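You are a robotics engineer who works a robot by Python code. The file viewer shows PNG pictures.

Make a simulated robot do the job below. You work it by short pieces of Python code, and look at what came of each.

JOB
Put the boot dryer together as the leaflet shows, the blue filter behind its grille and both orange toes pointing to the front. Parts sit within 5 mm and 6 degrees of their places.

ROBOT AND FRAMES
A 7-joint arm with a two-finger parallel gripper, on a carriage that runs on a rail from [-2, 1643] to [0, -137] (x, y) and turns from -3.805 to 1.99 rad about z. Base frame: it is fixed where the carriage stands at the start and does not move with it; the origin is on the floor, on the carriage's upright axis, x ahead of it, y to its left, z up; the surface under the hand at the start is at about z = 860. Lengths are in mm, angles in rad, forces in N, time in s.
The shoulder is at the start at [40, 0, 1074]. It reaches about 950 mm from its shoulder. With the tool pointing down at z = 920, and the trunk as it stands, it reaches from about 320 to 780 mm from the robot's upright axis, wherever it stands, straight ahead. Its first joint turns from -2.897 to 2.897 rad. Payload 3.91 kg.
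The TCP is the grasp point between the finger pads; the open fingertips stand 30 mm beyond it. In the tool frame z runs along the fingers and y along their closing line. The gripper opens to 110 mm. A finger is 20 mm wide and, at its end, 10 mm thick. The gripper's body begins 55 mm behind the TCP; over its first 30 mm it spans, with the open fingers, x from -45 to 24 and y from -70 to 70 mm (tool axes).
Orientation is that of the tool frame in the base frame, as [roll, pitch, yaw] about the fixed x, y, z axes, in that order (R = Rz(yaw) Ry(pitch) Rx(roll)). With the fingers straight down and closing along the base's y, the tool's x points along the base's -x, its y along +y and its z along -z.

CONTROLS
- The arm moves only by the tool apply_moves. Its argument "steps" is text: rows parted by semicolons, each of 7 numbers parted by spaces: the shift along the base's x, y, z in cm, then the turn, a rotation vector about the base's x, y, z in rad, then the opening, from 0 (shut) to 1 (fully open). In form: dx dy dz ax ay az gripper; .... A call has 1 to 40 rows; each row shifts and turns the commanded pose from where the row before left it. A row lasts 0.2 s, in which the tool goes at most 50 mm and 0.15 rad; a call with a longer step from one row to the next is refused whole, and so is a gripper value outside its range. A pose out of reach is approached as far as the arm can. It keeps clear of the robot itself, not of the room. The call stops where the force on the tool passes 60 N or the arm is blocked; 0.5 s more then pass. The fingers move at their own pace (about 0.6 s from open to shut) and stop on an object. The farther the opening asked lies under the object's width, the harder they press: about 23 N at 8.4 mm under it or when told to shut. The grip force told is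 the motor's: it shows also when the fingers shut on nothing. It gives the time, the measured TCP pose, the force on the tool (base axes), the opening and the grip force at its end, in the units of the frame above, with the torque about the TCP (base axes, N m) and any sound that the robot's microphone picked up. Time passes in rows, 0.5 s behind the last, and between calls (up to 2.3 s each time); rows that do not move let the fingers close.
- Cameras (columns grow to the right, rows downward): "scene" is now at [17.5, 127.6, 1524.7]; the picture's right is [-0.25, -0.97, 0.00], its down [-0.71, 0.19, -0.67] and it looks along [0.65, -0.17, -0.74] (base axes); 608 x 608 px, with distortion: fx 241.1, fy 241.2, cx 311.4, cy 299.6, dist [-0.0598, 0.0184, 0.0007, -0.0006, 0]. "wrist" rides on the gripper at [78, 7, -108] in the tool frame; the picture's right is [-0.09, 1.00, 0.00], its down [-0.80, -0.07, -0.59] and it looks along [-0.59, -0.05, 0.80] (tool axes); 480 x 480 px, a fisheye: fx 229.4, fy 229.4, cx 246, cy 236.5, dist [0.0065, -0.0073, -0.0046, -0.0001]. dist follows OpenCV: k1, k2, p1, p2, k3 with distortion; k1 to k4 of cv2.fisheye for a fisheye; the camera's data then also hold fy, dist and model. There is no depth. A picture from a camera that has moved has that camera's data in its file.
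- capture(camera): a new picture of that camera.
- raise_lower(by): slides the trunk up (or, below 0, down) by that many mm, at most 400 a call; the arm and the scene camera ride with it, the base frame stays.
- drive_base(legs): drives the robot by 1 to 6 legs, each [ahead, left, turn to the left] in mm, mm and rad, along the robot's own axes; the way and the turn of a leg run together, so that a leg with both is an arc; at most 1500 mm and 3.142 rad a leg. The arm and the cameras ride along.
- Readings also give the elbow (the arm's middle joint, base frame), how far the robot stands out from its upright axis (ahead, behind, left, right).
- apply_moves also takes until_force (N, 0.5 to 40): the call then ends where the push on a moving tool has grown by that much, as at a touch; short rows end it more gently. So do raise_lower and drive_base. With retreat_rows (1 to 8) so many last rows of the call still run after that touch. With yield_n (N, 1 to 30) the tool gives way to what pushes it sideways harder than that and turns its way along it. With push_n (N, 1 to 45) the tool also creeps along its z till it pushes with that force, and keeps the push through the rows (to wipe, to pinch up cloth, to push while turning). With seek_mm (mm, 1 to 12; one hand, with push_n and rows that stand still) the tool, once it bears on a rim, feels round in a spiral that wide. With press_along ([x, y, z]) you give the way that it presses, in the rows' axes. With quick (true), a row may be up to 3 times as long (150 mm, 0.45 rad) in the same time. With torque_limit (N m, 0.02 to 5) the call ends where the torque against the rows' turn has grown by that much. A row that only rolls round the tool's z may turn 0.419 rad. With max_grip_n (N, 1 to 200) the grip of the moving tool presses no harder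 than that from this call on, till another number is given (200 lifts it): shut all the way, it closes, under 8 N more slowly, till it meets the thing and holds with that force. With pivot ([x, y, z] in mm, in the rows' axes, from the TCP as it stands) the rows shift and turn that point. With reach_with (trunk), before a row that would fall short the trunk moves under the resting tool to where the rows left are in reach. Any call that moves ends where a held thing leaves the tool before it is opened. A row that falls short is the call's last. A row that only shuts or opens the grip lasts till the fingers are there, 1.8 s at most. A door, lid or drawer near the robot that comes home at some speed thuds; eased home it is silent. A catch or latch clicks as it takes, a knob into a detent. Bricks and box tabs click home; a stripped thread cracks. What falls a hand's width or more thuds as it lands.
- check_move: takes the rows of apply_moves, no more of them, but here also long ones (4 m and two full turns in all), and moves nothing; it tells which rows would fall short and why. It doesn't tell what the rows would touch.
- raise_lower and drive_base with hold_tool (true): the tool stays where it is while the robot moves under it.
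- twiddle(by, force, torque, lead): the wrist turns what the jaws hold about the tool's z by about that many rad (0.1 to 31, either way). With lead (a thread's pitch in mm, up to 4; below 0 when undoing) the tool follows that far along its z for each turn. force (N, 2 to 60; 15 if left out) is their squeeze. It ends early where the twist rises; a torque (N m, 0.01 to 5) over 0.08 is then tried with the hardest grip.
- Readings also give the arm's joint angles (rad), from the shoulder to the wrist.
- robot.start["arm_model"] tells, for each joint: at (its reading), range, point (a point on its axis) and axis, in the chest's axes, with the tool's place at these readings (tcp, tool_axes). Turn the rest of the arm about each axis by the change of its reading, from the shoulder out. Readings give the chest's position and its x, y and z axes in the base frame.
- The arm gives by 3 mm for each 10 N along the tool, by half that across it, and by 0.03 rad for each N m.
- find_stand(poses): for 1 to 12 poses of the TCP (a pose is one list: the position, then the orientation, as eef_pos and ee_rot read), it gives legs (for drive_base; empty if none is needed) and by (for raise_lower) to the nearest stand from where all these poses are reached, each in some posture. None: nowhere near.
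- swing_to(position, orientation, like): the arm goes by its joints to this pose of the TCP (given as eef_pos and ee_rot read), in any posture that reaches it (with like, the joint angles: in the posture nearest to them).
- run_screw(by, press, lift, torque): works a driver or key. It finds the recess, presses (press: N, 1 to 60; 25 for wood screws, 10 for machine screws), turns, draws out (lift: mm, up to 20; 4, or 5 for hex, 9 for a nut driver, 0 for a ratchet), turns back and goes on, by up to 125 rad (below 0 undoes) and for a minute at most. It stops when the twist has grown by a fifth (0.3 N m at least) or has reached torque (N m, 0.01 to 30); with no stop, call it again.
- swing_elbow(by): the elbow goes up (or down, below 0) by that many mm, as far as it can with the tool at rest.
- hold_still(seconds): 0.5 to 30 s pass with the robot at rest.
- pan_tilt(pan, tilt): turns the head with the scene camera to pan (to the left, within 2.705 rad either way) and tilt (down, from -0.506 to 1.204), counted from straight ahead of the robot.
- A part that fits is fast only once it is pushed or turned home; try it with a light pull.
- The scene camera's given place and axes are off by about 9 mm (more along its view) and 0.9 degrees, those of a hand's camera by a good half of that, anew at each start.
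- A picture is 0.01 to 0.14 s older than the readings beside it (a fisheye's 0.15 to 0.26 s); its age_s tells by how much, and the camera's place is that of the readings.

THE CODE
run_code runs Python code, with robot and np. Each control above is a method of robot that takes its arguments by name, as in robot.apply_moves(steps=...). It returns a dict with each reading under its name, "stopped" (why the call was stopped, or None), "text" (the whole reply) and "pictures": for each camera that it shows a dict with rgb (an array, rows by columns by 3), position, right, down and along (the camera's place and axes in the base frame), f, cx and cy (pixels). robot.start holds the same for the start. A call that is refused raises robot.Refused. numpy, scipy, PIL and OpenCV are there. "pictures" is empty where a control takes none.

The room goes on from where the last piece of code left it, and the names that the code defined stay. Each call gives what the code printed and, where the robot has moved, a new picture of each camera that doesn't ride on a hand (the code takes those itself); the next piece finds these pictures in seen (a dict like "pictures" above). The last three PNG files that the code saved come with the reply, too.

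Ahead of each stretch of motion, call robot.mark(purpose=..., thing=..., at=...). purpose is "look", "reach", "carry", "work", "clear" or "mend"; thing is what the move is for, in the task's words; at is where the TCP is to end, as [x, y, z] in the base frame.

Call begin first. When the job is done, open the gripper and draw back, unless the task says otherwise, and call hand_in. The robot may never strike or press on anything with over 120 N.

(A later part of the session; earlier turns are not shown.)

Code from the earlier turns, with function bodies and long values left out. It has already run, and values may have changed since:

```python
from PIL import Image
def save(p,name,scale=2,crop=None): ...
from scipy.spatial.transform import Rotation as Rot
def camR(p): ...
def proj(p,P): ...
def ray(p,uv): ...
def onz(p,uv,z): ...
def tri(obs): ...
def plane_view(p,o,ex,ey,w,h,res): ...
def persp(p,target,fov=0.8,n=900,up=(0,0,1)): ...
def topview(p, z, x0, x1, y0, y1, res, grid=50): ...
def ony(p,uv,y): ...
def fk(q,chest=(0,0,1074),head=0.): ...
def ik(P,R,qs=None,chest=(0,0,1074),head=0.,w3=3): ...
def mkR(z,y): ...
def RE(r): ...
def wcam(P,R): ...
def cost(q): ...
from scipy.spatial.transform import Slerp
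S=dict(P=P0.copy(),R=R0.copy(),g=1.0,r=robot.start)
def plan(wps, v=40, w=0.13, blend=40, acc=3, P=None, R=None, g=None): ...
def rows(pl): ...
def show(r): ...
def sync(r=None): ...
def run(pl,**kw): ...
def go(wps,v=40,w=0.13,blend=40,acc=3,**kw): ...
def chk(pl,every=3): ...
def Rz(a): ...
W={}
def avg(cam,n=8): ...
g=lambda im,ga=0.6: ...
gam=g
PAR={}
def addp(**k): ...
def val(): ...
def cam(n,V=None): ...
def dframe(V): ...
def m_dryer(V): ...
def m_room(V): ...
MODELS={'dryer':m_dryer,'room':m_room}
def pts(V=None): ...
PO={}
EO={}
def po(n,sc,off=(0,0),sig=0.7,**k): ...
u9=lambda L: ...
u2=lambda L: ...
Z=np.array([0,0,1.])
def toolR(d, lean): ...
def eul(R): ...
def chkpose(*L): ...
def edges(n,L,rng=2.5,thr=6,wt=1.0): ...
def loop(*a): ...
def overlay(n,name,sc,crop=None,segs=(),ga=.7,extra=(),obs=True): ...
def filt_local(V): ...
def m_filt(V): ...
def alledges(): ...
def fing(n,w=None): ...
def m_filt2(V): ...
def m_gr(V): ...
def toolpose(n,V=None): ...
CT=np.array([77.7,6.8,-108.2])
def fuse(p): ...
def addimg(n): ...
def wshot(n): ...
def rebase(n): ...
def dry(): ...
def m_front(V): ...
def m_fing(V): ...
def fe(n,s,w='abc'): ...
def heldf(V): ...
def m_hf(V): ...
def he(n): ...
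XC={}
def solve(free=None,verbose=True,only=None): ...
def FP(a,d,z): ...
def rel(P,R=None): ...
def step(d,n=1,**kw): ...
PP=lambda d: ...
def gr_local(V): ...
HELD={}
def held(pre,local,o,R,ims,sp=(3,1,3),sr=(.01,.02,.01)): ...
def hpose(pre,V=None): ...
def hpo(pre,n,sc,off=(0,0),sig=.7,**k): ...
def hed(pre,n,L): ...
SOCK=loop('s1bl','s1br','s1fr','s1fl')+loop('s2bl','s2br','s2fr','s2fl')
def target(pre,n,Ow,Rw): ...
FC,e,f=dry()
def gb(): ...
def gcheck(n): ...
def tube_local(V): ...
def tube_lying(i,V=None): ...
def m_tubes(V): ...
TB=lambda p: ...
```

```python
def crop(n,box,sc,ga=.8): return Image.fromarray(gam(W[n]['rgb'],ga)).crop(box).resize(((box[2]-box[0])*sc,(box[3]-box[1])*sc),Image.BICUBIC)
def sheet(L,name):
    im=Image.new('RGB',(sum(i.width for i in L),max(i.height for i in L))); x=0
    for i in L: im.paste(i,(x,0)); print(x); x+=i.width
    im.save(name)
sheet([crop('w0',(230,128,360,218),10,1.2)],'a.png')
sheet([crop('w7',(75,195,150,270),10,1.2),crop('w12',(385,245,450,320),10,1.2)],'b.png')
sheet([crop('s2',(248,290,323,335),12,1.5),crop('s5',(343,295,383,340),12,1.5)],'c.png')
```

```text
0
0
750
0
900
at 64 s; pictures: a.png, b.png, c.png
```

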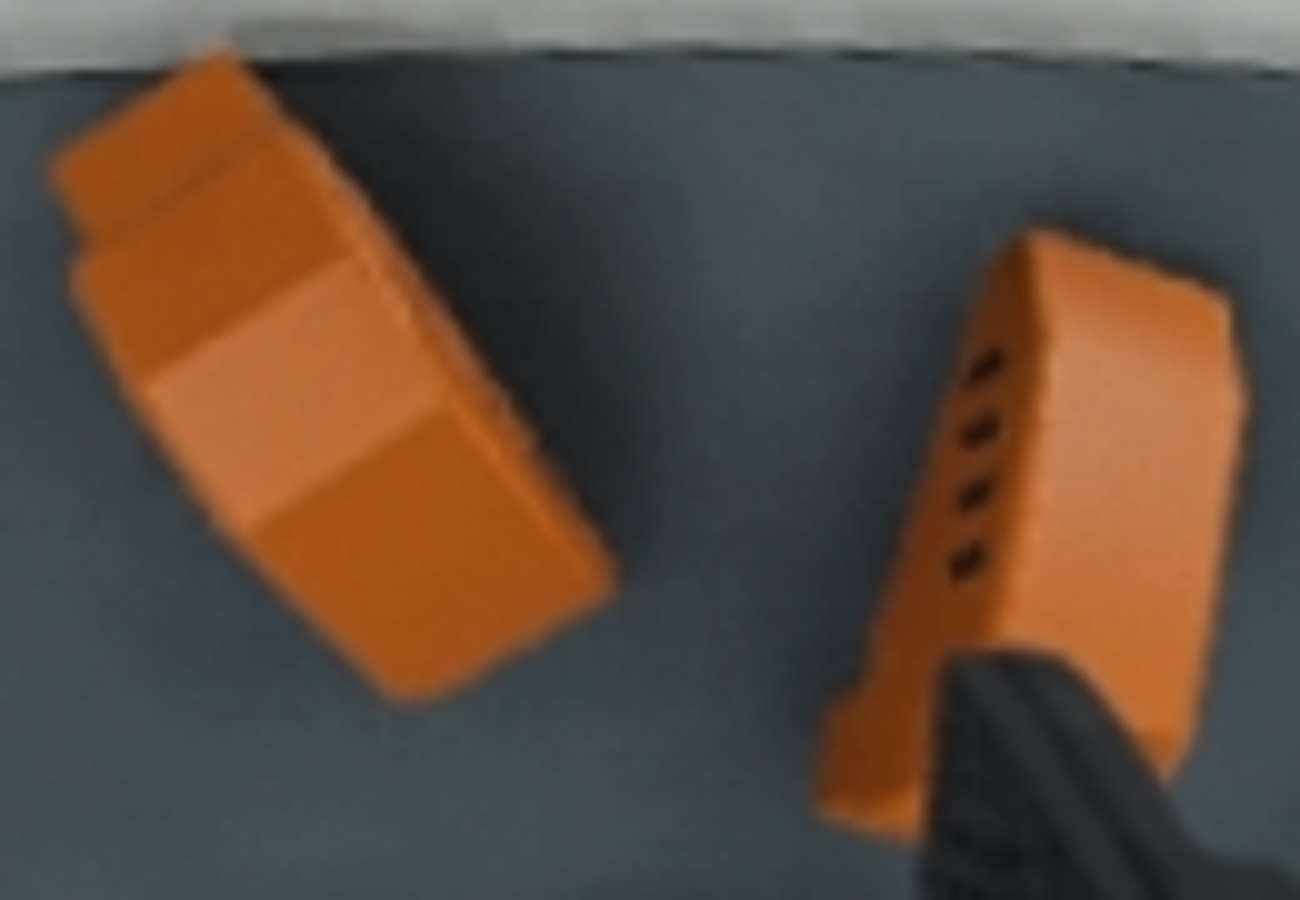

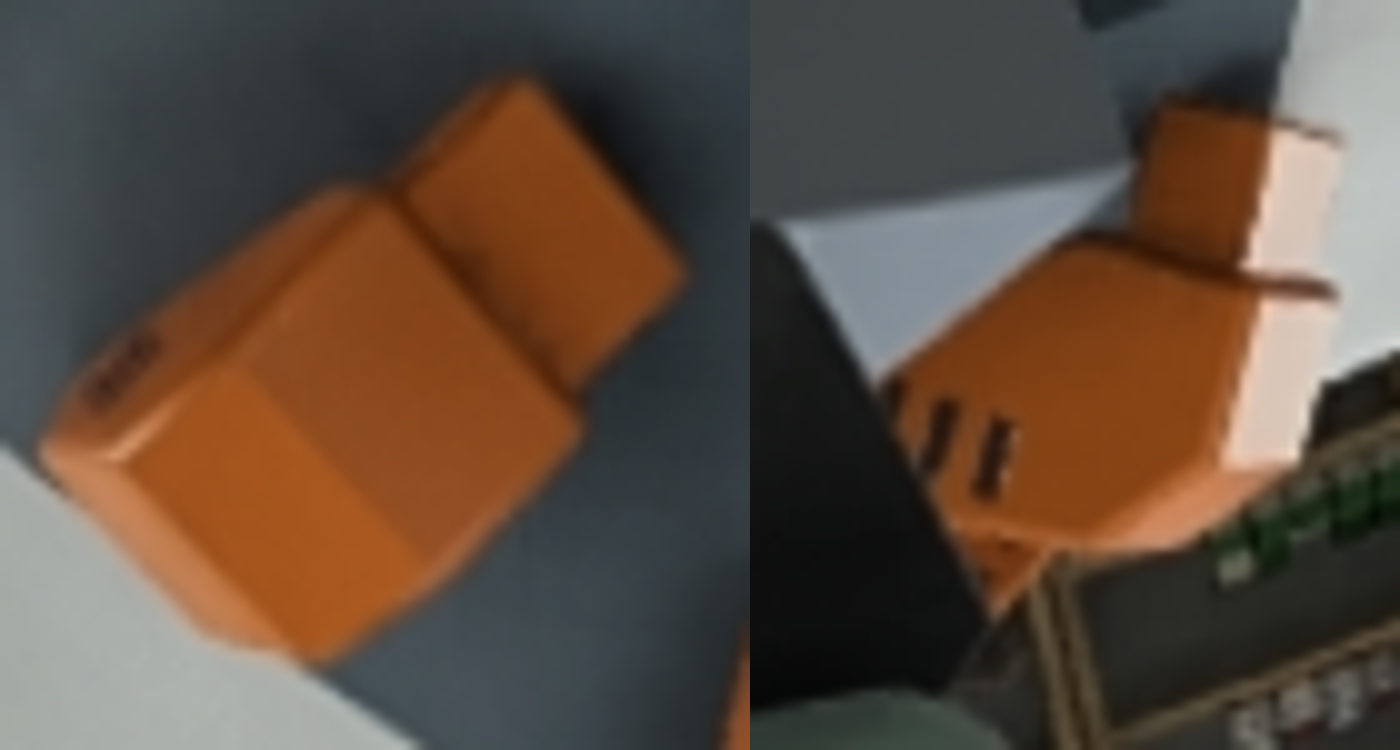

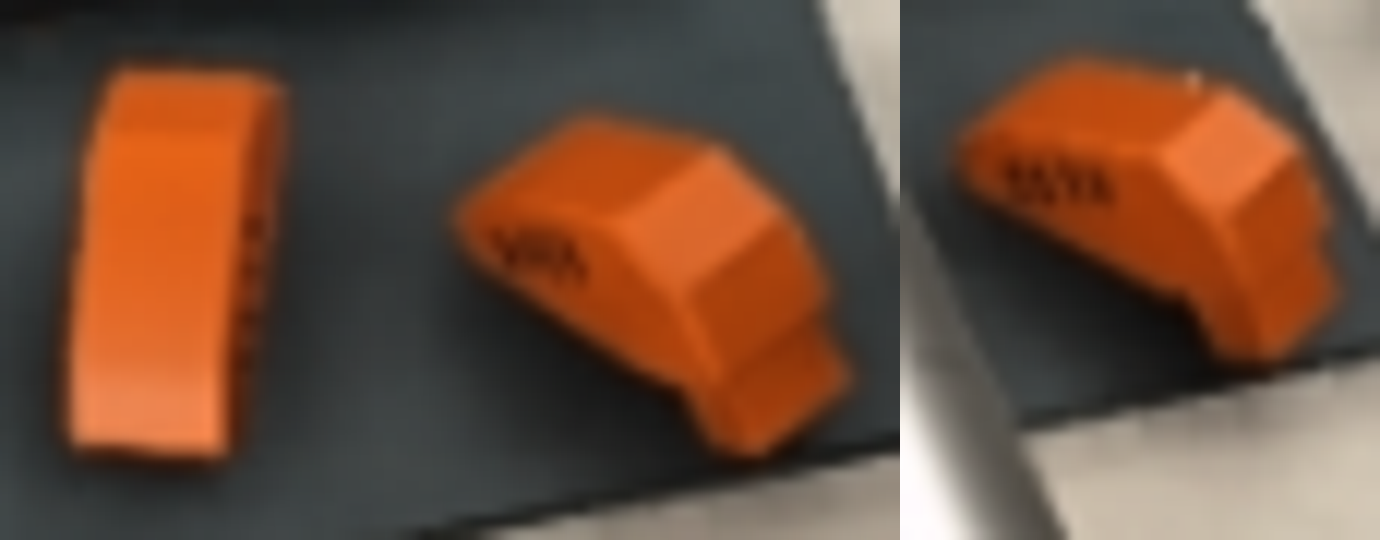

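```python
addp(oW=(44,3),oa=(35,1),ob=(23,1),ol=(23,3),o0x=(-16,3),o1x=(-18,8),o1z=(50,15),o2x=(0,15),o2z=(72,15),o3x=(60,20),o3z=(75,20),o4x=(80,20),o4z=(62,20),o5x=(18,6),
     oAx=(605,20),oAy=(128,20),oAa=(2.9,.2),oBx=(480,20),oBy=(-10,20),oBa=(.55,.2),op=(.6,.3))
def toe_local(V):
    L={}
    for s,c in (('L',1),('R',-1)):
        L['pb'+s]=np.array([-V['ob']/2,c*V['oa']/2,0]); L['pf'+s]=np.array([V['ob']/2,c*V['oa']/2,0])
        L['qb'+s]=L['pb'+s]+[0,0,V['ol']]; L['qf'+s]=L['pf'+s]+[0,0,V['ol']]
        for i in range(6): L['v%d'%i+s]=np.array([V['o%dx'%i],c*V['oW']/2,V.get('o%dz'%i,V['ol'])])
    return L
def toe_lying(k,V=None):
    V=V or val(); R=Rot.from_euler('yz',[V['op'],V['o%sa'%k]]).as_matrix()
    return np.array([V['o%sx'%k],V['o%sy'%k],V['tz']+V['mt']])-R[:,0]*V['ob']/2,R
TOES='AB'
def m_toes(V):
    Q={};L=toe_local(V)
    for i in TOES:
        o,R=toe_lying(i,V)
        for k,p in L.items(): Q[i+k]=o+R@p
    return Q
MODELS['toes']=m_toes
po('w0',10,(230,128),BpbL=(228,44),BpbR=(48,165),Bv0L=(300,125),Bv0R=(70,268),Bv1L=(355,255),Bv1R=(135,392),Bv2L=(450,398),Bv2R=(238,537),Bv3L=(622,585),Bv3R=(405,712),Av4L=(1030,228),Av4R=(1230,293),Av3L=(1048,340),Av3R=(1250,405),Av2R=(1195,735),ApfL=(828,705),ApbL=(815,818))
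po('w7',10,(75,195),ApbR=(522,70),ApbL=(690,272),Av0R=(380,195),Av0L=(585,425),Av1R=(220,355),Av1L=(440,585),Av2R=(110,465),Av2L=(325,672),Av3R=(40,450),Av3L=(205,640))
po('w12',10,(385,245),BpfR=(415,100),BpbR=(520,122),BpbL=(592,145),Bv5R=(325,240),Bv0R=(510,292),Bv0L=(588,300),Bv1R=(470,465),Bv1L=(550,462),Bv2R=(335,540))
po('s2',12,(248,290),Bv2L=(612,220),Bv2R=(718,143),Bv1L=(685,295),Bv1R=(790,208),BpbL=(755,463),BpbR=(853,380),Bv3L=(452,212),Bv3R=(580,110),Av4L=(228,460),Av4R=(68,450),Av1L=(275,72),Av1R=(112,66))
for k in [('w8','lobl','lobr'),('w7','hw7th','hw7tb'),('w11','libl','litl'),('w12','libl','litl'),('w16','m10','m00'),('w21','s2br','s2fr'),('w21','dtfl','dtfr')]: EO.pop(k,None)
for k in [('w2','b00'),('w3','m01'),('w11','lobr')]: PO.pop(k,None)
solve(['o*'])
Q=pts()
for k in ('pb','pf','v0','v1','v2','v3','v4','v5'): print(k,(Q['A'+k+'L']+Q['A'+k+'R'])/2,(Q['B'+k+'L']+Q['B'+k+'R'])/2)
TOE=lambda p:[(p+a+s,p+b+s) for s in 'LR' for a,b in loop('v0','v1','v2','v3','v4','v5')+loop('pb','pf','qf','qb')]+[(p+a+'L',p+a+'R') for a in ('pb','pf','v0','v1','v2','v3','v4')]
overlay('w0','a.png',9,(230,128,360,218),TOE('A')+TOE('B'),ga=1)
```

```text
cost 240.0 oW=40.98(0.49) oa=35.34(0.68) ob=24.18(0.75) ol=26.08(0.69) o0x=-19.96(0.96) o1x=-23.03(1.4) o1z=53.83(0.79) o2x=-4.107(2) o2z=74.04(0.67) o3x=56.49(2.3) o3z=87.64(1.8) o4x=80.5(2.2) o4z=81.15(3) o5x=16.47(1.5) oAx=589.3(0.87) oAy=124.6(0.41) oAa=2.836(0.0067) oBx=471.7(0.78) oBy=-7.387(0.57) oBa=0.5293(0.0081) op=0.7284(0.028)
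  res ('w12', 'BpfR') [-1.8 -2. ]
  res ('s2', 'Bv3L') [ 1.9 -1.6]
  res ('w16', 'dtfl', 'dtbl') (np.float64(-0.46), 38)
  res ('w16', 'dtfl', 'dtfr') (np.float64(-0.41), 40)
pb [606.5  119.21 879.24] [456.16 -16.5  879.24]
pf [589.28 124.63 863.14] [471.73  -7.39 863.14]
v0 [595.54 122.66 903.94] [466.07 -10.7  903.94]
v1 [580.1  127.53 926.69] [480.04  -2.53 926.69]
v2 [553.81 135.82 929.18] [503.84  11.4  929.18]
v3 [502.05 152.14 898.98] [550.69  38.8  898.98]
v4 [489.08 156.23 878.16] [562.43  45.66 878.16]
v5 [569.62 130.84 879.69] [489.54   3.03 879.69]
at 64 s; pictures: a.png
```

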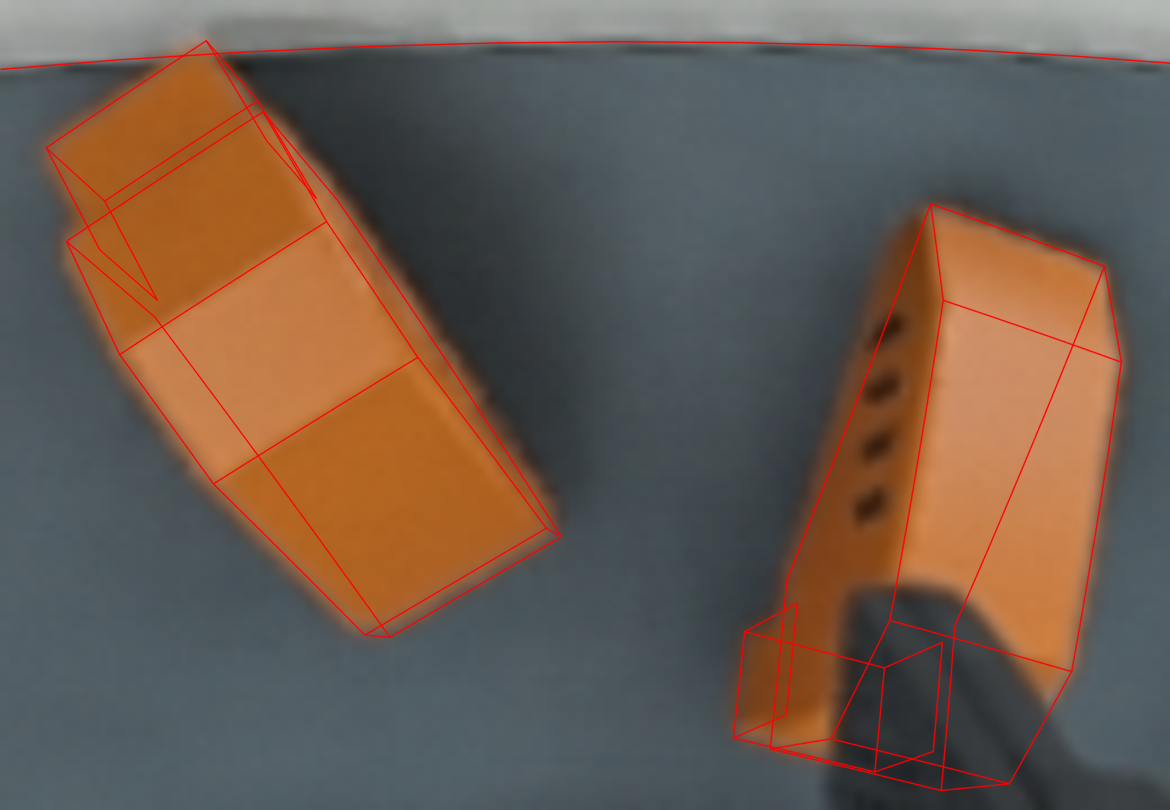

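```python
def tube_grasp(i,a=35,s=146,dz=14):
    o,R=tube_lying(i); Rg=toolR(-R[:,2],np.radians(a)); return o+R[:,2]*s-Rg[:,2]*dz,Rg
Pt1,Rt1=tube_grasp(1); print(Pt1)
robot.mark(purpose='clear',thing='grille',at=(S['P']+Z*55).tolist())
r=robot.apply_moves(steps='0 0 0.35 0 0 0 0;0 0 0.3 0 0 0 0;0 0 0 0 0 0 0.28'); S['P']=S['P']+Z*6.5; S['g']=.28; show(r)
p=S['P']
robot.mark(purpose='reach',thing='first tube',at=Pt1.tolist())
pl=plan([(p+Z*60,S['R'],.4),(Pt1+[0,-30,110],toolR(Rz(-.2)@[0,-1,0],np.radians(30)),.6),(Pt1+Z*48,Rt1,.6)],w=.145,blend=45); chk(pl,4)
r=run(pl)
w22=wshot('w22'); overlay('w22','a.png',2.6,(0,0,480,330),TB('u1')+TB('u2')+TOE('A')+TOE('B')+loop('dtfl','dtfr','dtbr','dtbl'),ga=.7)
```

```text
[681.5  108.66 900.31]
t 65.1 pos [617.4, -304.7, 964.4] err [-1.68  2.75 -1.33] rerr [0.  0.1 0.2] F [0.1, 0.4, -0.3] T [0.0, -0.02, -0.02] w 30.9 0.0 
 q [0.401, 0.906, -0.089, 1.272, 0.098, 0.965, 0.103] elb [333.6, -156.8, 1342.4] chest [0.5, -28.6, 1137.8] stop None
  | joints allow a turn about the tool's z of: [3.316, -3.665]
19 rows
every row is in reach
0 [ 619.08 -307.45  965.73] [ 0.45  0.91 -0.    1.26  0.02  0.97  0.16] 0.0 [ 330.7  -169.19 1342.29]
4 [ 627.14 -257.61 1023.74] [ 0.36  0.83  0.    1.24 -0.06  1.12  0.04] 0.0 [ 326.62 -134.84 1367.26]
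8 [ 644.69 -149.02 1019.4 ] [ 0.14  0.85  0.    1.22 -0.2   1.23 -0.23] 0.0 [ 349.09  -70.36 1358.83]
12 [ 662.25  -40.44 1015.06] [-0.08  0.92  0.    1.13 -0.33  1.34 -0.54] 0.0 [ 365.3    -0.89 1336.75]
16 [ 679.55   67.85 1008.19] [-0.28  1.03  0.    0.96 -0.45  1.43 -0.9 ] 0.0 [ 372.23   69.32 1299.74]
19 [681.5  108.66 948.31] [-0.37  1.14 -0.    0.96 -0.58  1.35 -0.96] 0.0 [ 375.53  104.48 1263.95]
t 69.5 pos [682.0, 108.9, 949.1] err [0.5  0.24 0.79] rerr [-0.3  0.2  0.1] F [-0.8, -0.4, -0.7] T [0.0, -0.04, 0.03] w 67.0 0.0 
 q [-0.335, 1.143, 0.096, 0.951, -0.663, 1.379, -0.932] elb [378.7, 92.9, 1262.9] chest [0.3, -28.8, 1138.0] stop None
  | joints allow a turn about the tool's z of: [4.538, -2.094]
at 69 s; pictures: scene, a.png
```

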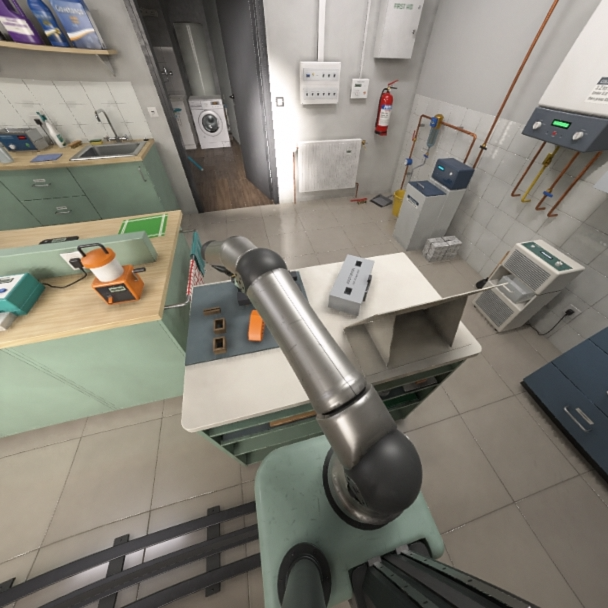

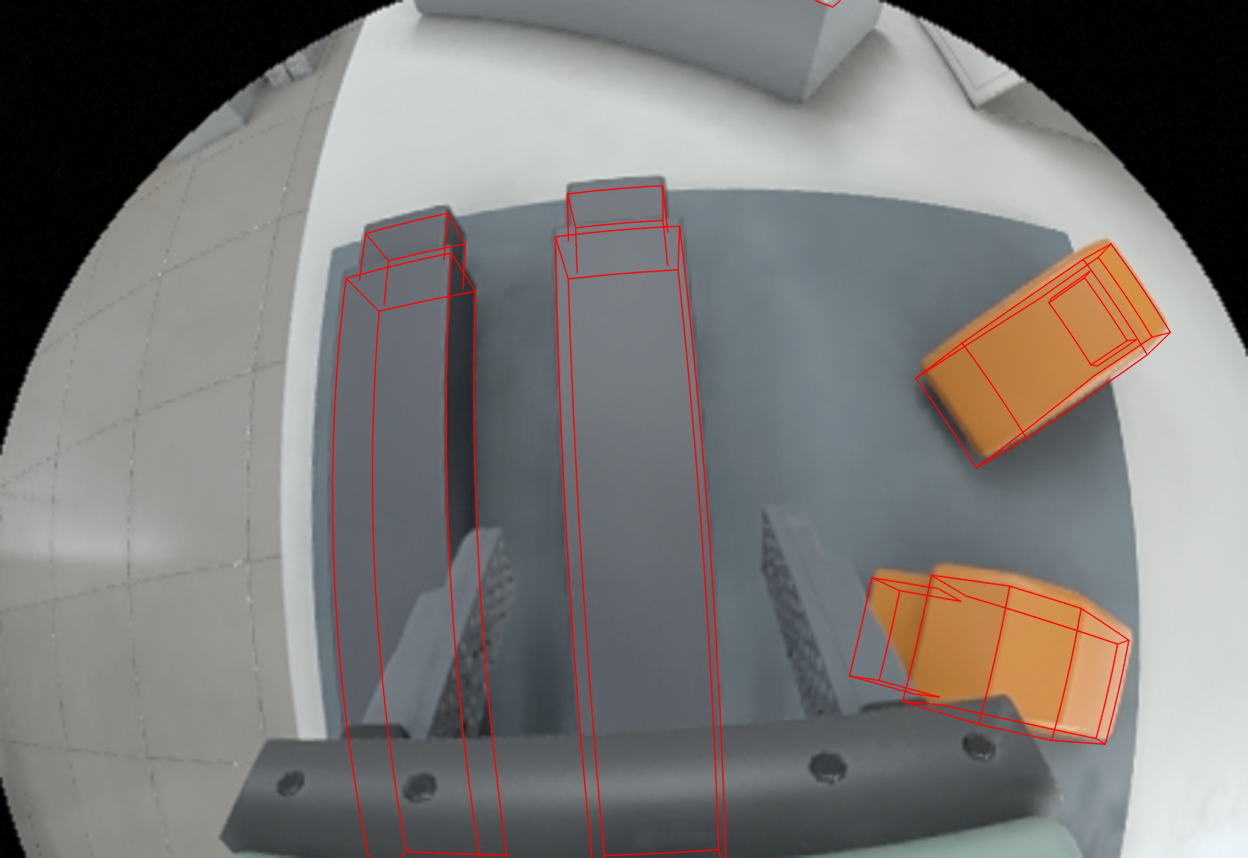

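```python
po('w22',2.6,m00=(1069,233),m10=(333,249),dbbl=(803,101),u1ea=(664,177),u1eb=(568,184),u2ea=(447,206),u2eb=(364,225))
solve(verbose=False)
for i in range(2):
    edges('w22',[('m00','m10',.02,.55),('m00','m01',.25,.55),('m10','m11',0,.45),('u1sa','u1ta',0,.3),('u1sb','u1tb',0,.3),('u1ea','u1eb'),('u2ea','u2eb'),('u2sa','u2ta',0.1,.5),('u2sb','u2tb',0,.6),('u1eb','u1nb',0,.6),('u2sd','u2td',0.1,.5)],1.5,3)
    edges('w7',[('u1tb','u1sb',0,.55),('u1tc','u1sc',0,.5),('u2ta','u2sa',.1,.5),('u2ta','u2tb'),('u1ta','u1sa',.05,.6),('u1tb','u1tc'),('u2ea','u2eb')],1.5,3)
    solve(verbose='wtum' if i else False)
print(toolpose('w22')[0]-w22['P'],Rot.from_matrix(toolpose('w22')[1]@w22['R'].T).as_rotvec()*57.3)
overlay('w22','a.png',4,(110,50,470,300),TOE('A')+TOE('B'),ga=.7)
```

```text
cost 314.9 wc0=0.2017(0.16) wc1=-2.717(0.44) wc2=0.4302(0.48) wc3=-0.005394(0.0012) wc4=0.009508(0.0009) wc5=-0.001902(0.00081) tz=862.2(0.59) mt=2.867(0.42) mx0=455.4(0.42) mx1=817.9(0.31) my0=-67.51(0.36) my1=384.6(0.4) ma=-0.01303(0.00097) uA=43.15(0.21) uB=31.47(0.46) uL=220.2(1.1) ua=34.97(0.42) ub=23.3(0.8) ul=23.23(1.1) uz=890.5(0.7) uia=36.6(1.5) uib=24.8(1.5) u1x=682.9(0.39) u1y=197.5(0.46) u1a=-0.01432(0.002) u2x=762.5(0.4) u2y=196.5(0.47) u2a=-0.01198(0.0024)
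  res ('w2', 'dtfl') [-2.1  0.6]
  res ('w11', 'lobl') [-0.7 -2. ]
  res ('s2', 'Bv3L') [ 2.  -1.6]
  res ('s2', 'm00', 'm01') (np.float64(-0.46), 40)
  res ('w16', 'dtfl', 'dtfr') (np.float64(-0.35), 40)
  res ('w22', 'u1sa', 'u1ta') (np.float64(0.39), 40)
  res ('w22', 'u1sb', 'u1tb') (np.float64(-0.97), 40)
[-0.5   1.53 -1.41] [ 0.06 -0.03  0.09]
at 69 s; pictures: a.png
```

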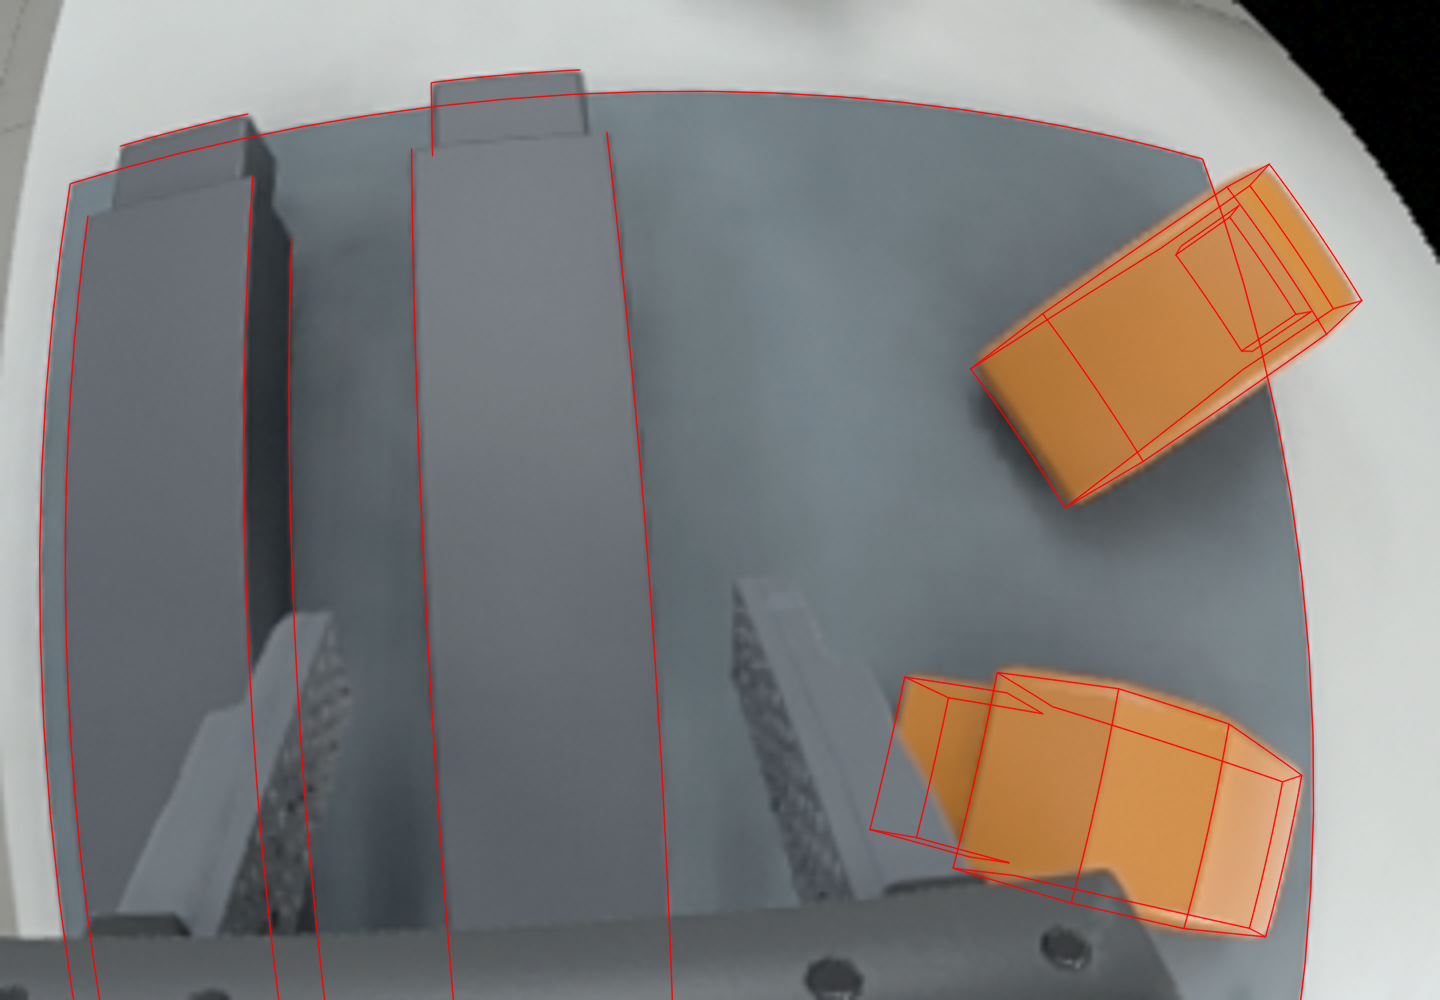

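```python
rebase('w22'); Pt1,Rt1=tube_grasp(1); print(S['P'],Pt1)
r=go([(Pt1+Z*25,Rt1,.56),(Pt1,Rt1,.56)],v=16,acc=2,blend=8)
w23a=wshot('w23a'); overlay('w23a','a.png',2.6,(0,0,480,330),TB('u1')+TB('u2'),ga=.7)
```

```text
[681.5  110.43 947.69] [681.66 108.1  901.97]
t 70.7 pos [681.1, 107.2, 902.4] err [-0.56 -0.9   0.43] rerr [ 0.1 -0.   0. ] F [-0.4, -0.1, 0.9] T [0.0, 0.02, -0.02] w 61.9 0.1 
 q [-0.333, 1.213, 0.089, 0.942, -0.663, 1.321, -0.897] elb [385.2, 98.9, 1237.5] chest [0.4, -28.7, 1138.0] stop None
  | joints allow a turn about the tool's z of: [4.363, -2.269]
at 71 s; pictures: scene, a.png
```

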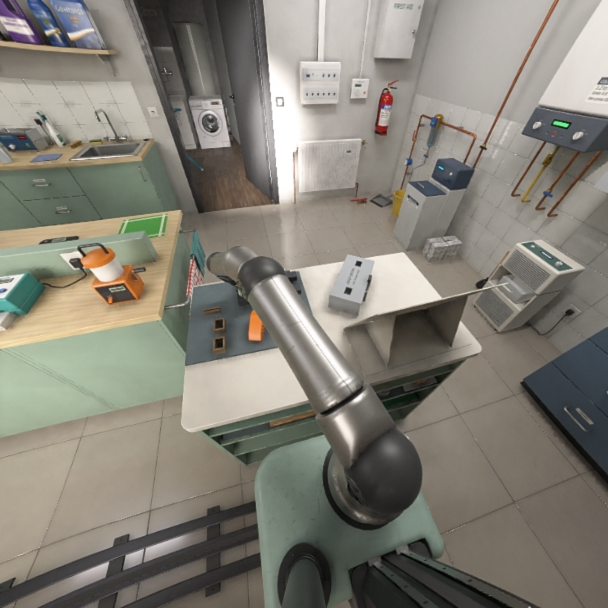

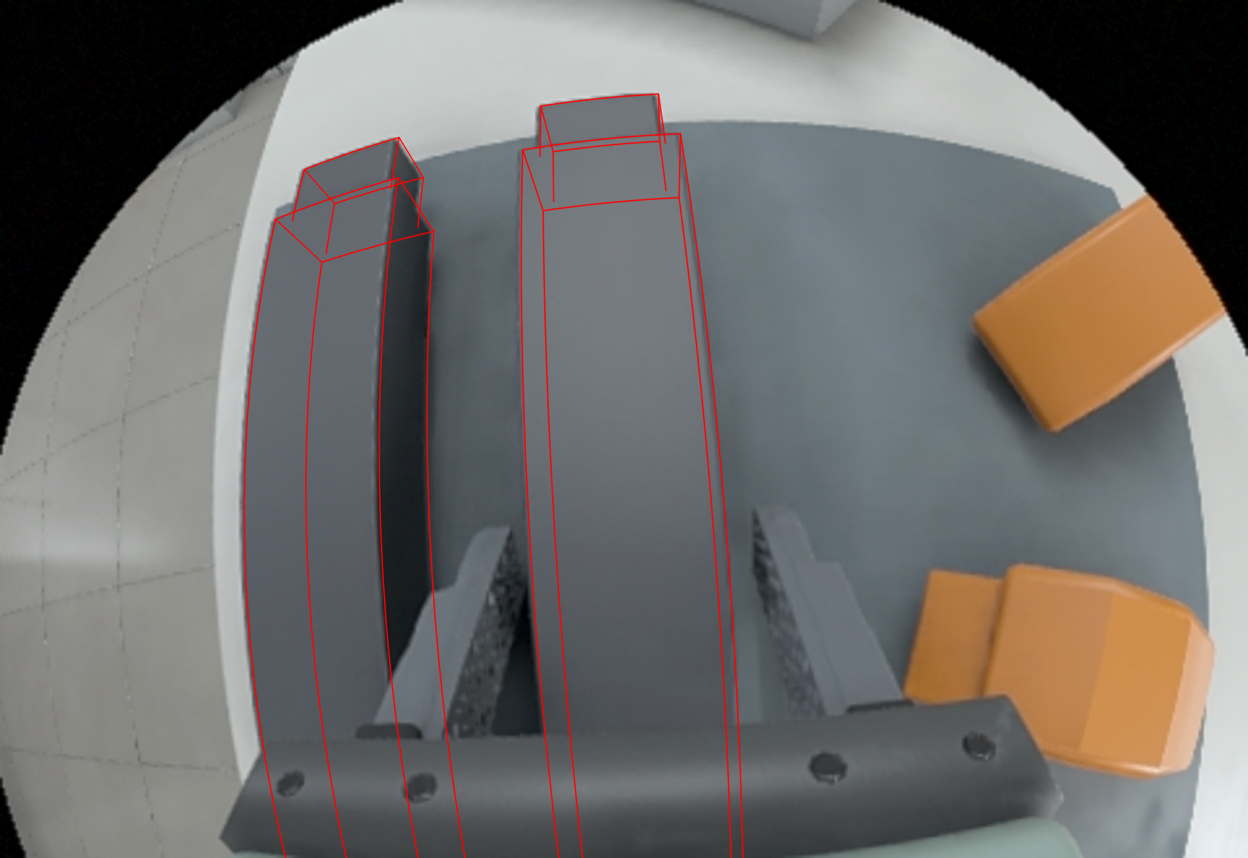

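```python
r=robot.apply_moves(steps='0 0 0 0 0 0 0'); S['g']=0; show(r)
w23=wshot('w23')
def boxpts(lo,hi,st=12):
    g=np.meshgrid(*[np.linspace(a,b,max(2,int((b-a)/st)+1)) for a,b in zip(lo,hi)]); return np.stack([a.ravel() for a in g],1)
def dbox(P,o,R,lo,hi):
    p=(P-o)@R; d=np.maximum(np.array(lo)-p,p-np.array(hi)); return np.linalg.norm(np.maximum(d,0),axis=1)+np.minimum(d.max(1),0)
V=val(); I3=np.eye(3)
OBS={'table':(np.zeros(3),I3,[255,-700,700],[830,392,865]),'dryer':(*dframe(V),[-130,-60,0],[130,60,72]),'knob':(*dframe(V),[-15,-68,0],[15,-55,90]),
 'board':(np.array([V['bx'],V['by'],862]),Rz(V['ba'])@Rot.from_rotvec([0,-V['bt'],0]).as_matrix(),[-10,-420,0],[0,0,304]),
 'tube2':(*tube_lying(2),[-22,-16,0],[22,16,244]),'toeA':(*toe_lying('A'),[-23,-21,0],[82,21,88]),'toeB':(*toe_lying('B'),[-23,-21,0],[82,21,88]),
 'holders':(np.zeros(3),I3,[470,250,860],[680,330,900])}
def clear(pl,hp=None,chest=None,q=None):
    q=np.array(S['r']['joint angles']) if q is None else q; ch=S['r']['chest position'] if chest is None else chest; h=S['r']['robot x, y, heading'][2]; out={}
    for i in range(len(pl[0])):
        P=pl[0][i];R=pl[1][i].as_matrix(); w=max(pl[2][i]*55,21 if hp is not None else 0)
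        q,er=ik(P,R,q,ch,h); J=fk(q,ch,h)[2]
        parts={'fing':(P+np.r_[boxpts([-10,w,-55],[10,w+15,30]),boxpts([-10,-w-15,-55],[10,-w,30])]@R.T,0),'body':(P+boxpts([-45,-70,-125],[30,70,-55])@R.T,0),'cam':((P+R@CT)[None],30),
               'arm':(np.r_[np.linspace(J[1],J[3],10),np.linspace(J[3],J[5],12),np.linspace(J[5],J[6],3)],60)}
        if hp is not None: parts['held']=(P+hp@R.T,0)
        for a,(X,rad) in parts.items():
            for b,ob in OBS.items():
                d=dbox(X,*ob).min()-rad
                if d<60: out.setdefault((a,b),[]).append((i,int(d)))
    for k,v in out.items(): print(k,v)
    print('end q',q,er)
    return q
o,R=tube_lying(1); Pt,Rt=toolpose('w23')
held('T',tube_local,Rt.T@(o-Pt)*[1,0,1],Rt1.T@R,['w23'],sp=(2,1.5,2),sr=(.008,.01,.008))
def hpts(pre,lo,hi): o,R=hpose(pre); return o+boxpts(lo,hi)@R.T
FC,e,f=dry(); Q=pts()
Pn,Rn=target('T',None,Q['s2']+Z*12,np.array([e,-f,Z]).T); print(Pn,Rn[:,2])
def slerp(A,B,t): return Slerp([0,1],Rot.from_matrix(np.array([A,B])))(t).as_matrix()
pl=plan([(Pt1+Z*70,Rt1),([690,-70,1095],slerp(Rt1,Rn,.45)),(Pn+Z*45,Rn),(Pn,Rn)],blend=50,acc=4); chk(pl); clear(pl,hpts('T',[-22,-16,0],[22,16,244]))
```

```text
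t 71.6 pos [681.1, 107.2, 902.2] err [-0.56 -0.9   0.23] rerr [ 0.1 -0.   0. ] F [-0.1, 0.3, -0.1] T [-0.08, -0.01, -0.05] w 43.3 23.2 
 q [-0.333, 1.213, 0.089, 0.942, -0.663, 1.319, -0.897] elb [385.2, 98.9, 1237.5] chest [0.5, -28.6, 1138.0] stop None
  | mean force: [-0.11, -0.01, 0.1]
  | joints allow a turn about the tool's z of: [4.363, -2.269]
[ 717.06 -315.55 1098.87] [ 0.48  0.67 -0.57]
19 rows
every row is in reach
0 [681.66 108.1  901.97] [-0.37  1.21  0.    0.94 -0.58  1.3  -0.93] 0.0 [ 383.97  107.13 1235.31]
3 [681.8  105.02 958.66] [-0.37  1.11  0.    0.97 -0.57  1.35 -0.97] 0.0 [ 373.76  100.73 1272.44]
6 [ 685.57   24.47 1029.74] [-0.17  0.85  0.    1.21 -0.33  1.12 -1.1 ] 0.0 [ 346.09   25.32 1360.6 ]
9 [ 690.25  -64.75 1087.54] [ 0.07  0.72  0.    1.27  0.05  1.02 -1.39] 0.0 [ 317.83  -47.84 1399.81]
12 [ 700.22 -162.72 1113.45] [ 0.33  0.76  0.    1.17  0.47  1.11 -1.69] 0.0 [ 313.73 -120.14 1388.55]
15 [ 711.2  -262.36 1133.28] [ 0.54  0.93  0.    0.9   0.8   1.34 -1.78] 0.0 [ 321.66 -196.74 1334.14]
18 [ 717.06 -315.55 1108.36] [ 0.63  1.12  0.    0.68  0.97  1.45 -1.76] 0.0 [ 329.65 -240.08 1270.11]
19 [ 717.06 -315.55 1098.87] [ 0.63  1.13  0.    0.69  0.97  1.44 -1.78] 0.0 [ 330.4  -240.62 1267.57]
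('fing', 'table') [(0, 6), (1, 16), (2, 35)]
('fing', 'tube2') [(0, 21), (1, 21), (2, 21), (3, 30), (4, 56)]
('fing', 'toeA') [(0, 31), (1, 33), (2, 37), (3, 53)]
('body', 'table') [(0, 56)]
('body', 'tube2') [(0, 14), (1, 24), (2, 43)]
('body', 'toeA') [(0, 26), (1, 31), (2, 42), (3, 56)]
('held', 'table') [(0, 9), (1, 18), (2, 37)]
('held', 'tube2') [(0, 35), (1, 35), (2, 35), (3, 42), (4, 57)]
('held', 'toeA') [(0, 39), (1, 39), (2, 42), (3, 58)]
('held', 'holders') [(0, 50), (1, 50), (2, 50)]
('held', 'dryer') [(7, 49), (8, 42), (9, 38), (10, 35), (11, 32), (12, 31), (13, 33), (14, 36), (15, 42), (16, 50), (17, 40), (18, 21), (19, 11)]
end q [ 0.63  1.13  0.    0.69  0.97  1.44 -1.78] 3.2429317306587923e-05
at 72 s; pictures: scene
```

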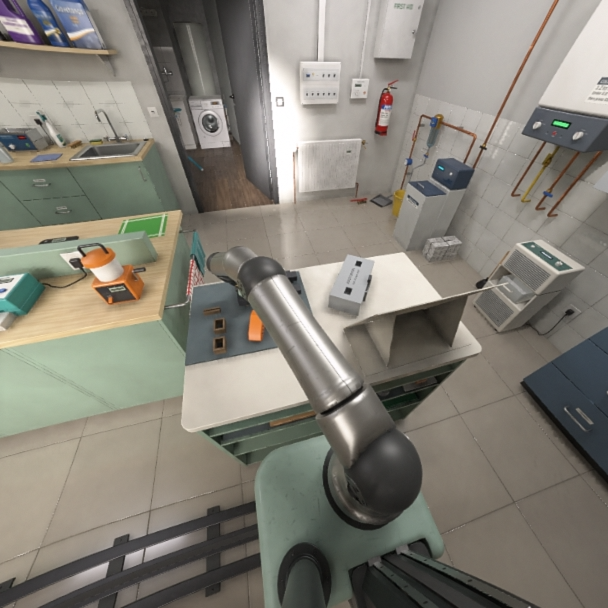

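```python
robot.mark(purpose='carry',thing='first tube',at=(Pn-Z*35).tolist())
pl=plan([(Pt1+Z*70,Rt1),([690,-70,1100],slerp(Rt1,Rn,.45)),(Pn+Z*45,Rn),(Pn,Rn)],blend=50,acc=4,w=.11,v=35)
r=run(pl)
w24=wshot('w24'); W['w24']['rgb']=avg('wrist',10)['rgb']; HELD['T']['ims'].append('w24')
DT=loop('dtfl','dtfr','dtbr','dtbl')
overlay('w24','a.png',2.6,(0,0,480,330),TB('Tw24')+SOCK+DT,ga=.7)
overlay('w24','b.png',10,(170,0,300,90),ga=.6)
```

```text
t 76.2 pos [717.2, -315.2, 1098.8] err [ 0.14  0.35 -0.07] rerr [ 0.2 -0.  -0.3] F [-0.1, -0.5, -0.2] T [-0.01, -0.02, -0.04] w 43.3 22.3 
 q [0.845, 1.189, 0.663, 0.703, 0.367, 1.302, -1.614] elb [300.3, -286.2, 1256.7] chest [0.4, -28.7, 1138.0] stop None
  | joints allow a turn about the tool's z of: [4.712, -1.571]
at 76 s; pictures: scene, a.png, b.png
```

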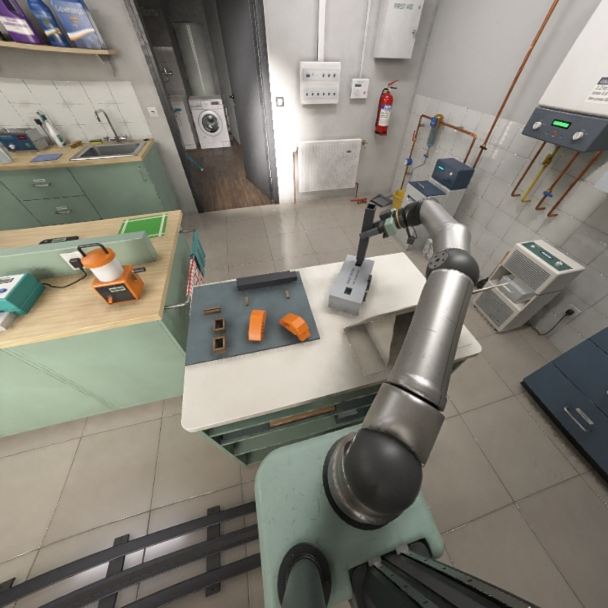

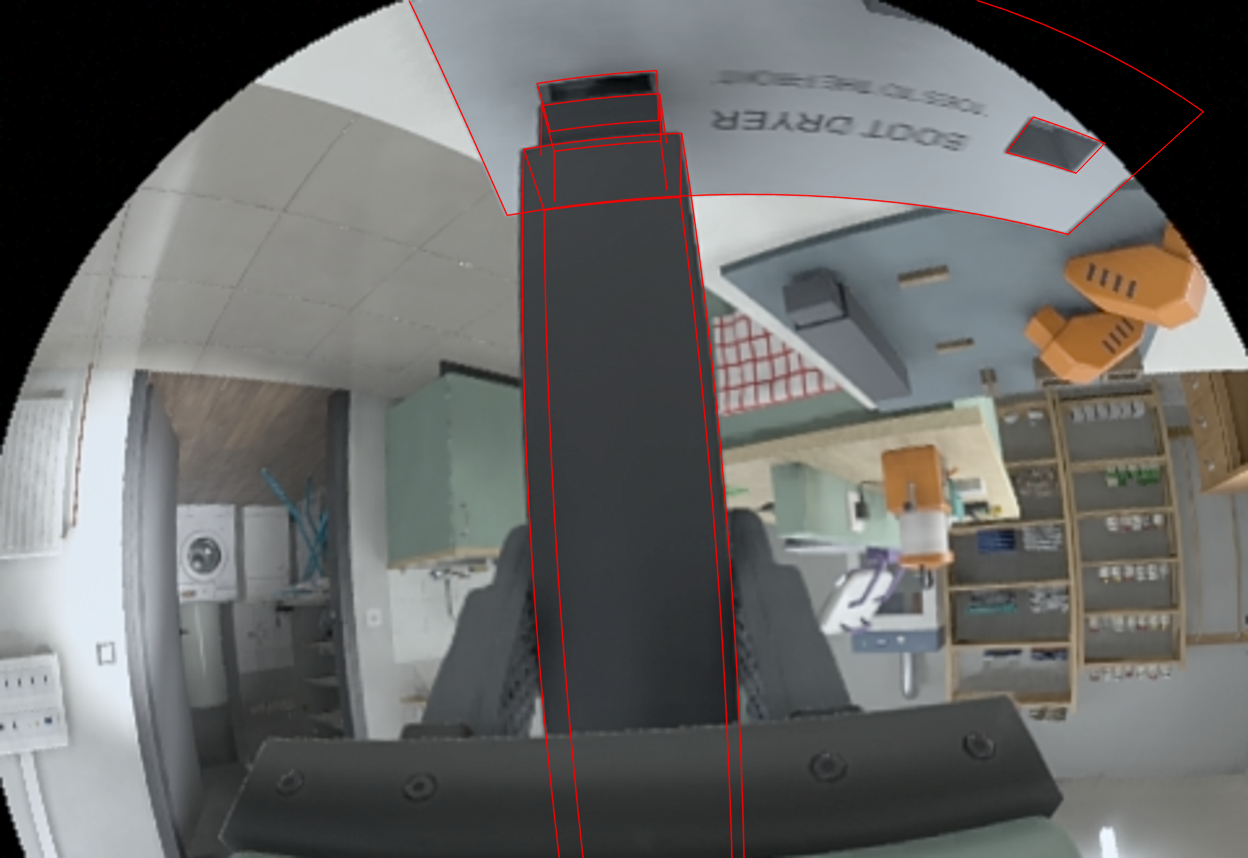

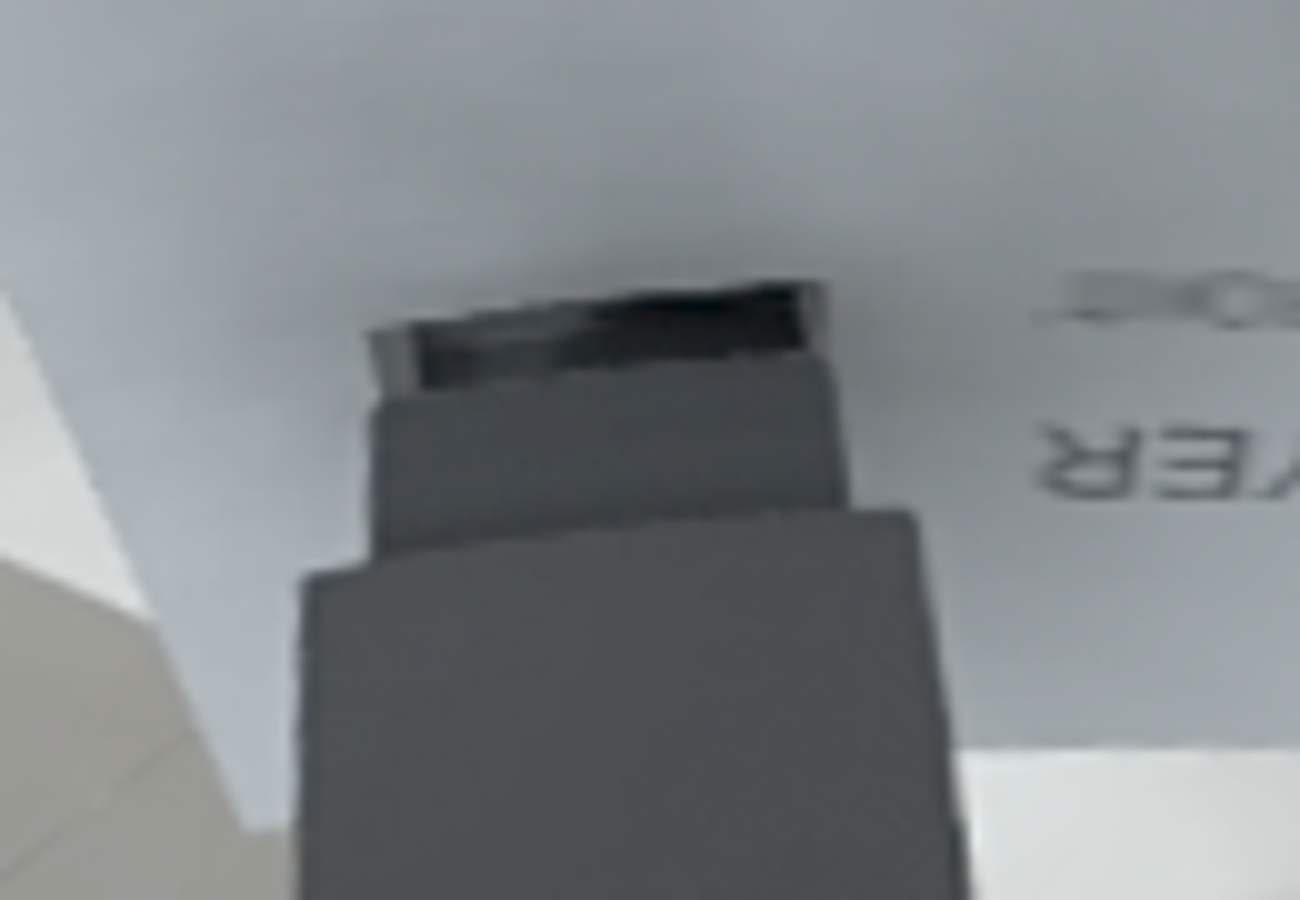

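```python
TE=[('ea','eb'),('ea','na',0,.8),('eb','nb',0,.8),('sa','ta',0,.5),('sb','tb',0,.5)]
XC['t']=lambda V,Q:np.r_[[(Q['Tw23'+k]-Q['u1'+k])/[1,.2,.2] for k in ('sa','sb','ta','tb')]].ravel()
for k in [('w22','u1sa','u1ta'),('w22','u1sb','u1tb')]: EO.pop(k)
PAR['uA'][1:]=[43.9,.3]
for i in range(2):
    edges('w24',hed('T','w24',TE)+[('s2fl','s2fr'),('dtbl','dtbr',0,.4),('dtbr','dtfr',0,.8),('dtbl','dtfl',0,.3),('m10','m00',0,.3),('m10','m11',0,.9),('u2sb','u2tb'),('u2sd','u2td')]+SOCK[:4],1.5,4)
    edges('w23',hed('T','w23',TE[:3]+[('sa','ta',0,.2),('sb','tb',0,.2)])+[('m00','m10',.02,.55),('m10','m11',0.03,.4),('u2ea','u2eb'),('u2sa','u2ta',0.1,.5),('u2sb','u2tb',0,.6)],1.5,3)
    solve(verbose='wtumdT' if i else False)
def srel(P,s):
    FC,e,f=dry(); d=P-pts()[s]; return np.array([d@e,d@f,d[2]])
def tstate(pre,n,s):
    P,R=toolpose(n); o,Rh=hpose(pre); FC,e,f=dry(); a=Rot.from_matrix(R@Rh@np.array([e,-f,Z])).as_rotvec()*57.3
    print('end (along,out,up)',srel(P+R@o,s),'rot e,f,z',np.array([a@e,a@f,a[2]]),'pose corr',P-W[n]['P'])
tstate('T','w24','s2')
overlay('w24','b.png',10,(170,0,300,90),SOCK,ga=.6)
```

```text
no edge w23 ('Tw23eb', 'Tw23nb', 0, 0.8)
no edge w23 ('m10', 'm11', 0.03, 0.4)
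cost 341.8 wc0=0.3417(0.14) wc1=-2.41(0.38) wc2=0.2387(0.4) wc3=-0.005157(0.001) wc4=0.008796(0.00079) wc5=-0.001127(0.00075) tz=862.4(0.49) mt=3.546(0.37) dx=655.2(0.27) dy=-256.8(0.26) da=-0.6204(0.001) dL=258.3(0.38) dW=118.9(0.22) dH=71.58(0.19) mx0=455.8(0.4) mx1=817.8(0.28) my0=-67.17(0.32) my1=384.5(0.38) ma=-0.01302(0.00094) uA=43.61(0.15) uB=31.22(0.42) uL=220.2(1.1) ua=35.48(0.2) ub=23.28(0.76) ul=23.28(1.1) uz=890.8(0.57) uia=36.6(1.5) uib=24.8(1.5) u1x=682.8(0.35) u1y=197.5(0.44) u1a=-0.01443(0.0017) u2x=762.8(0.36) u2y=196.6(0.44) u2a=-0.01231(0.002) Tp0=119.3(0.42) Tr0=0.001285(0.0033) Tp1=-0.5289(0.17) Tr1=0.001771(0.0016) Tp2=96.48(0.71) Tr2=-0.002215(0.0026)
  res ('w2', 'dtfl') [-2.3  0.7]
  res ('w11', 'lobl') [-0.7 -2. ]
  res ('s2', 'Bv3L') [ 2.  -1.7]
  res ('s2', 'm00', 'm01') (np.float64(-0.55), 40)
  res ('w16', 'dtfl', 'dtfr') (np.float64(-0.38), 40)
  res ('w23', 'Tw23sa', 'Tw23ta') (np.float64(-0.2), 25)
  res ('w23', 'Tw23sb', 'Tw23tb') (np.float64(-0.8), 40)
  res ('w23', 'm10', 'm11') (np.float64(0.62), 33)
end (along,out,up) [-0.56  2.31 11.71] rot e,f,z [-0.07 -0.06 -0.19] pose corr [-1.12 -1.02 -0.02]
at 76 s; pictures: b.png
```

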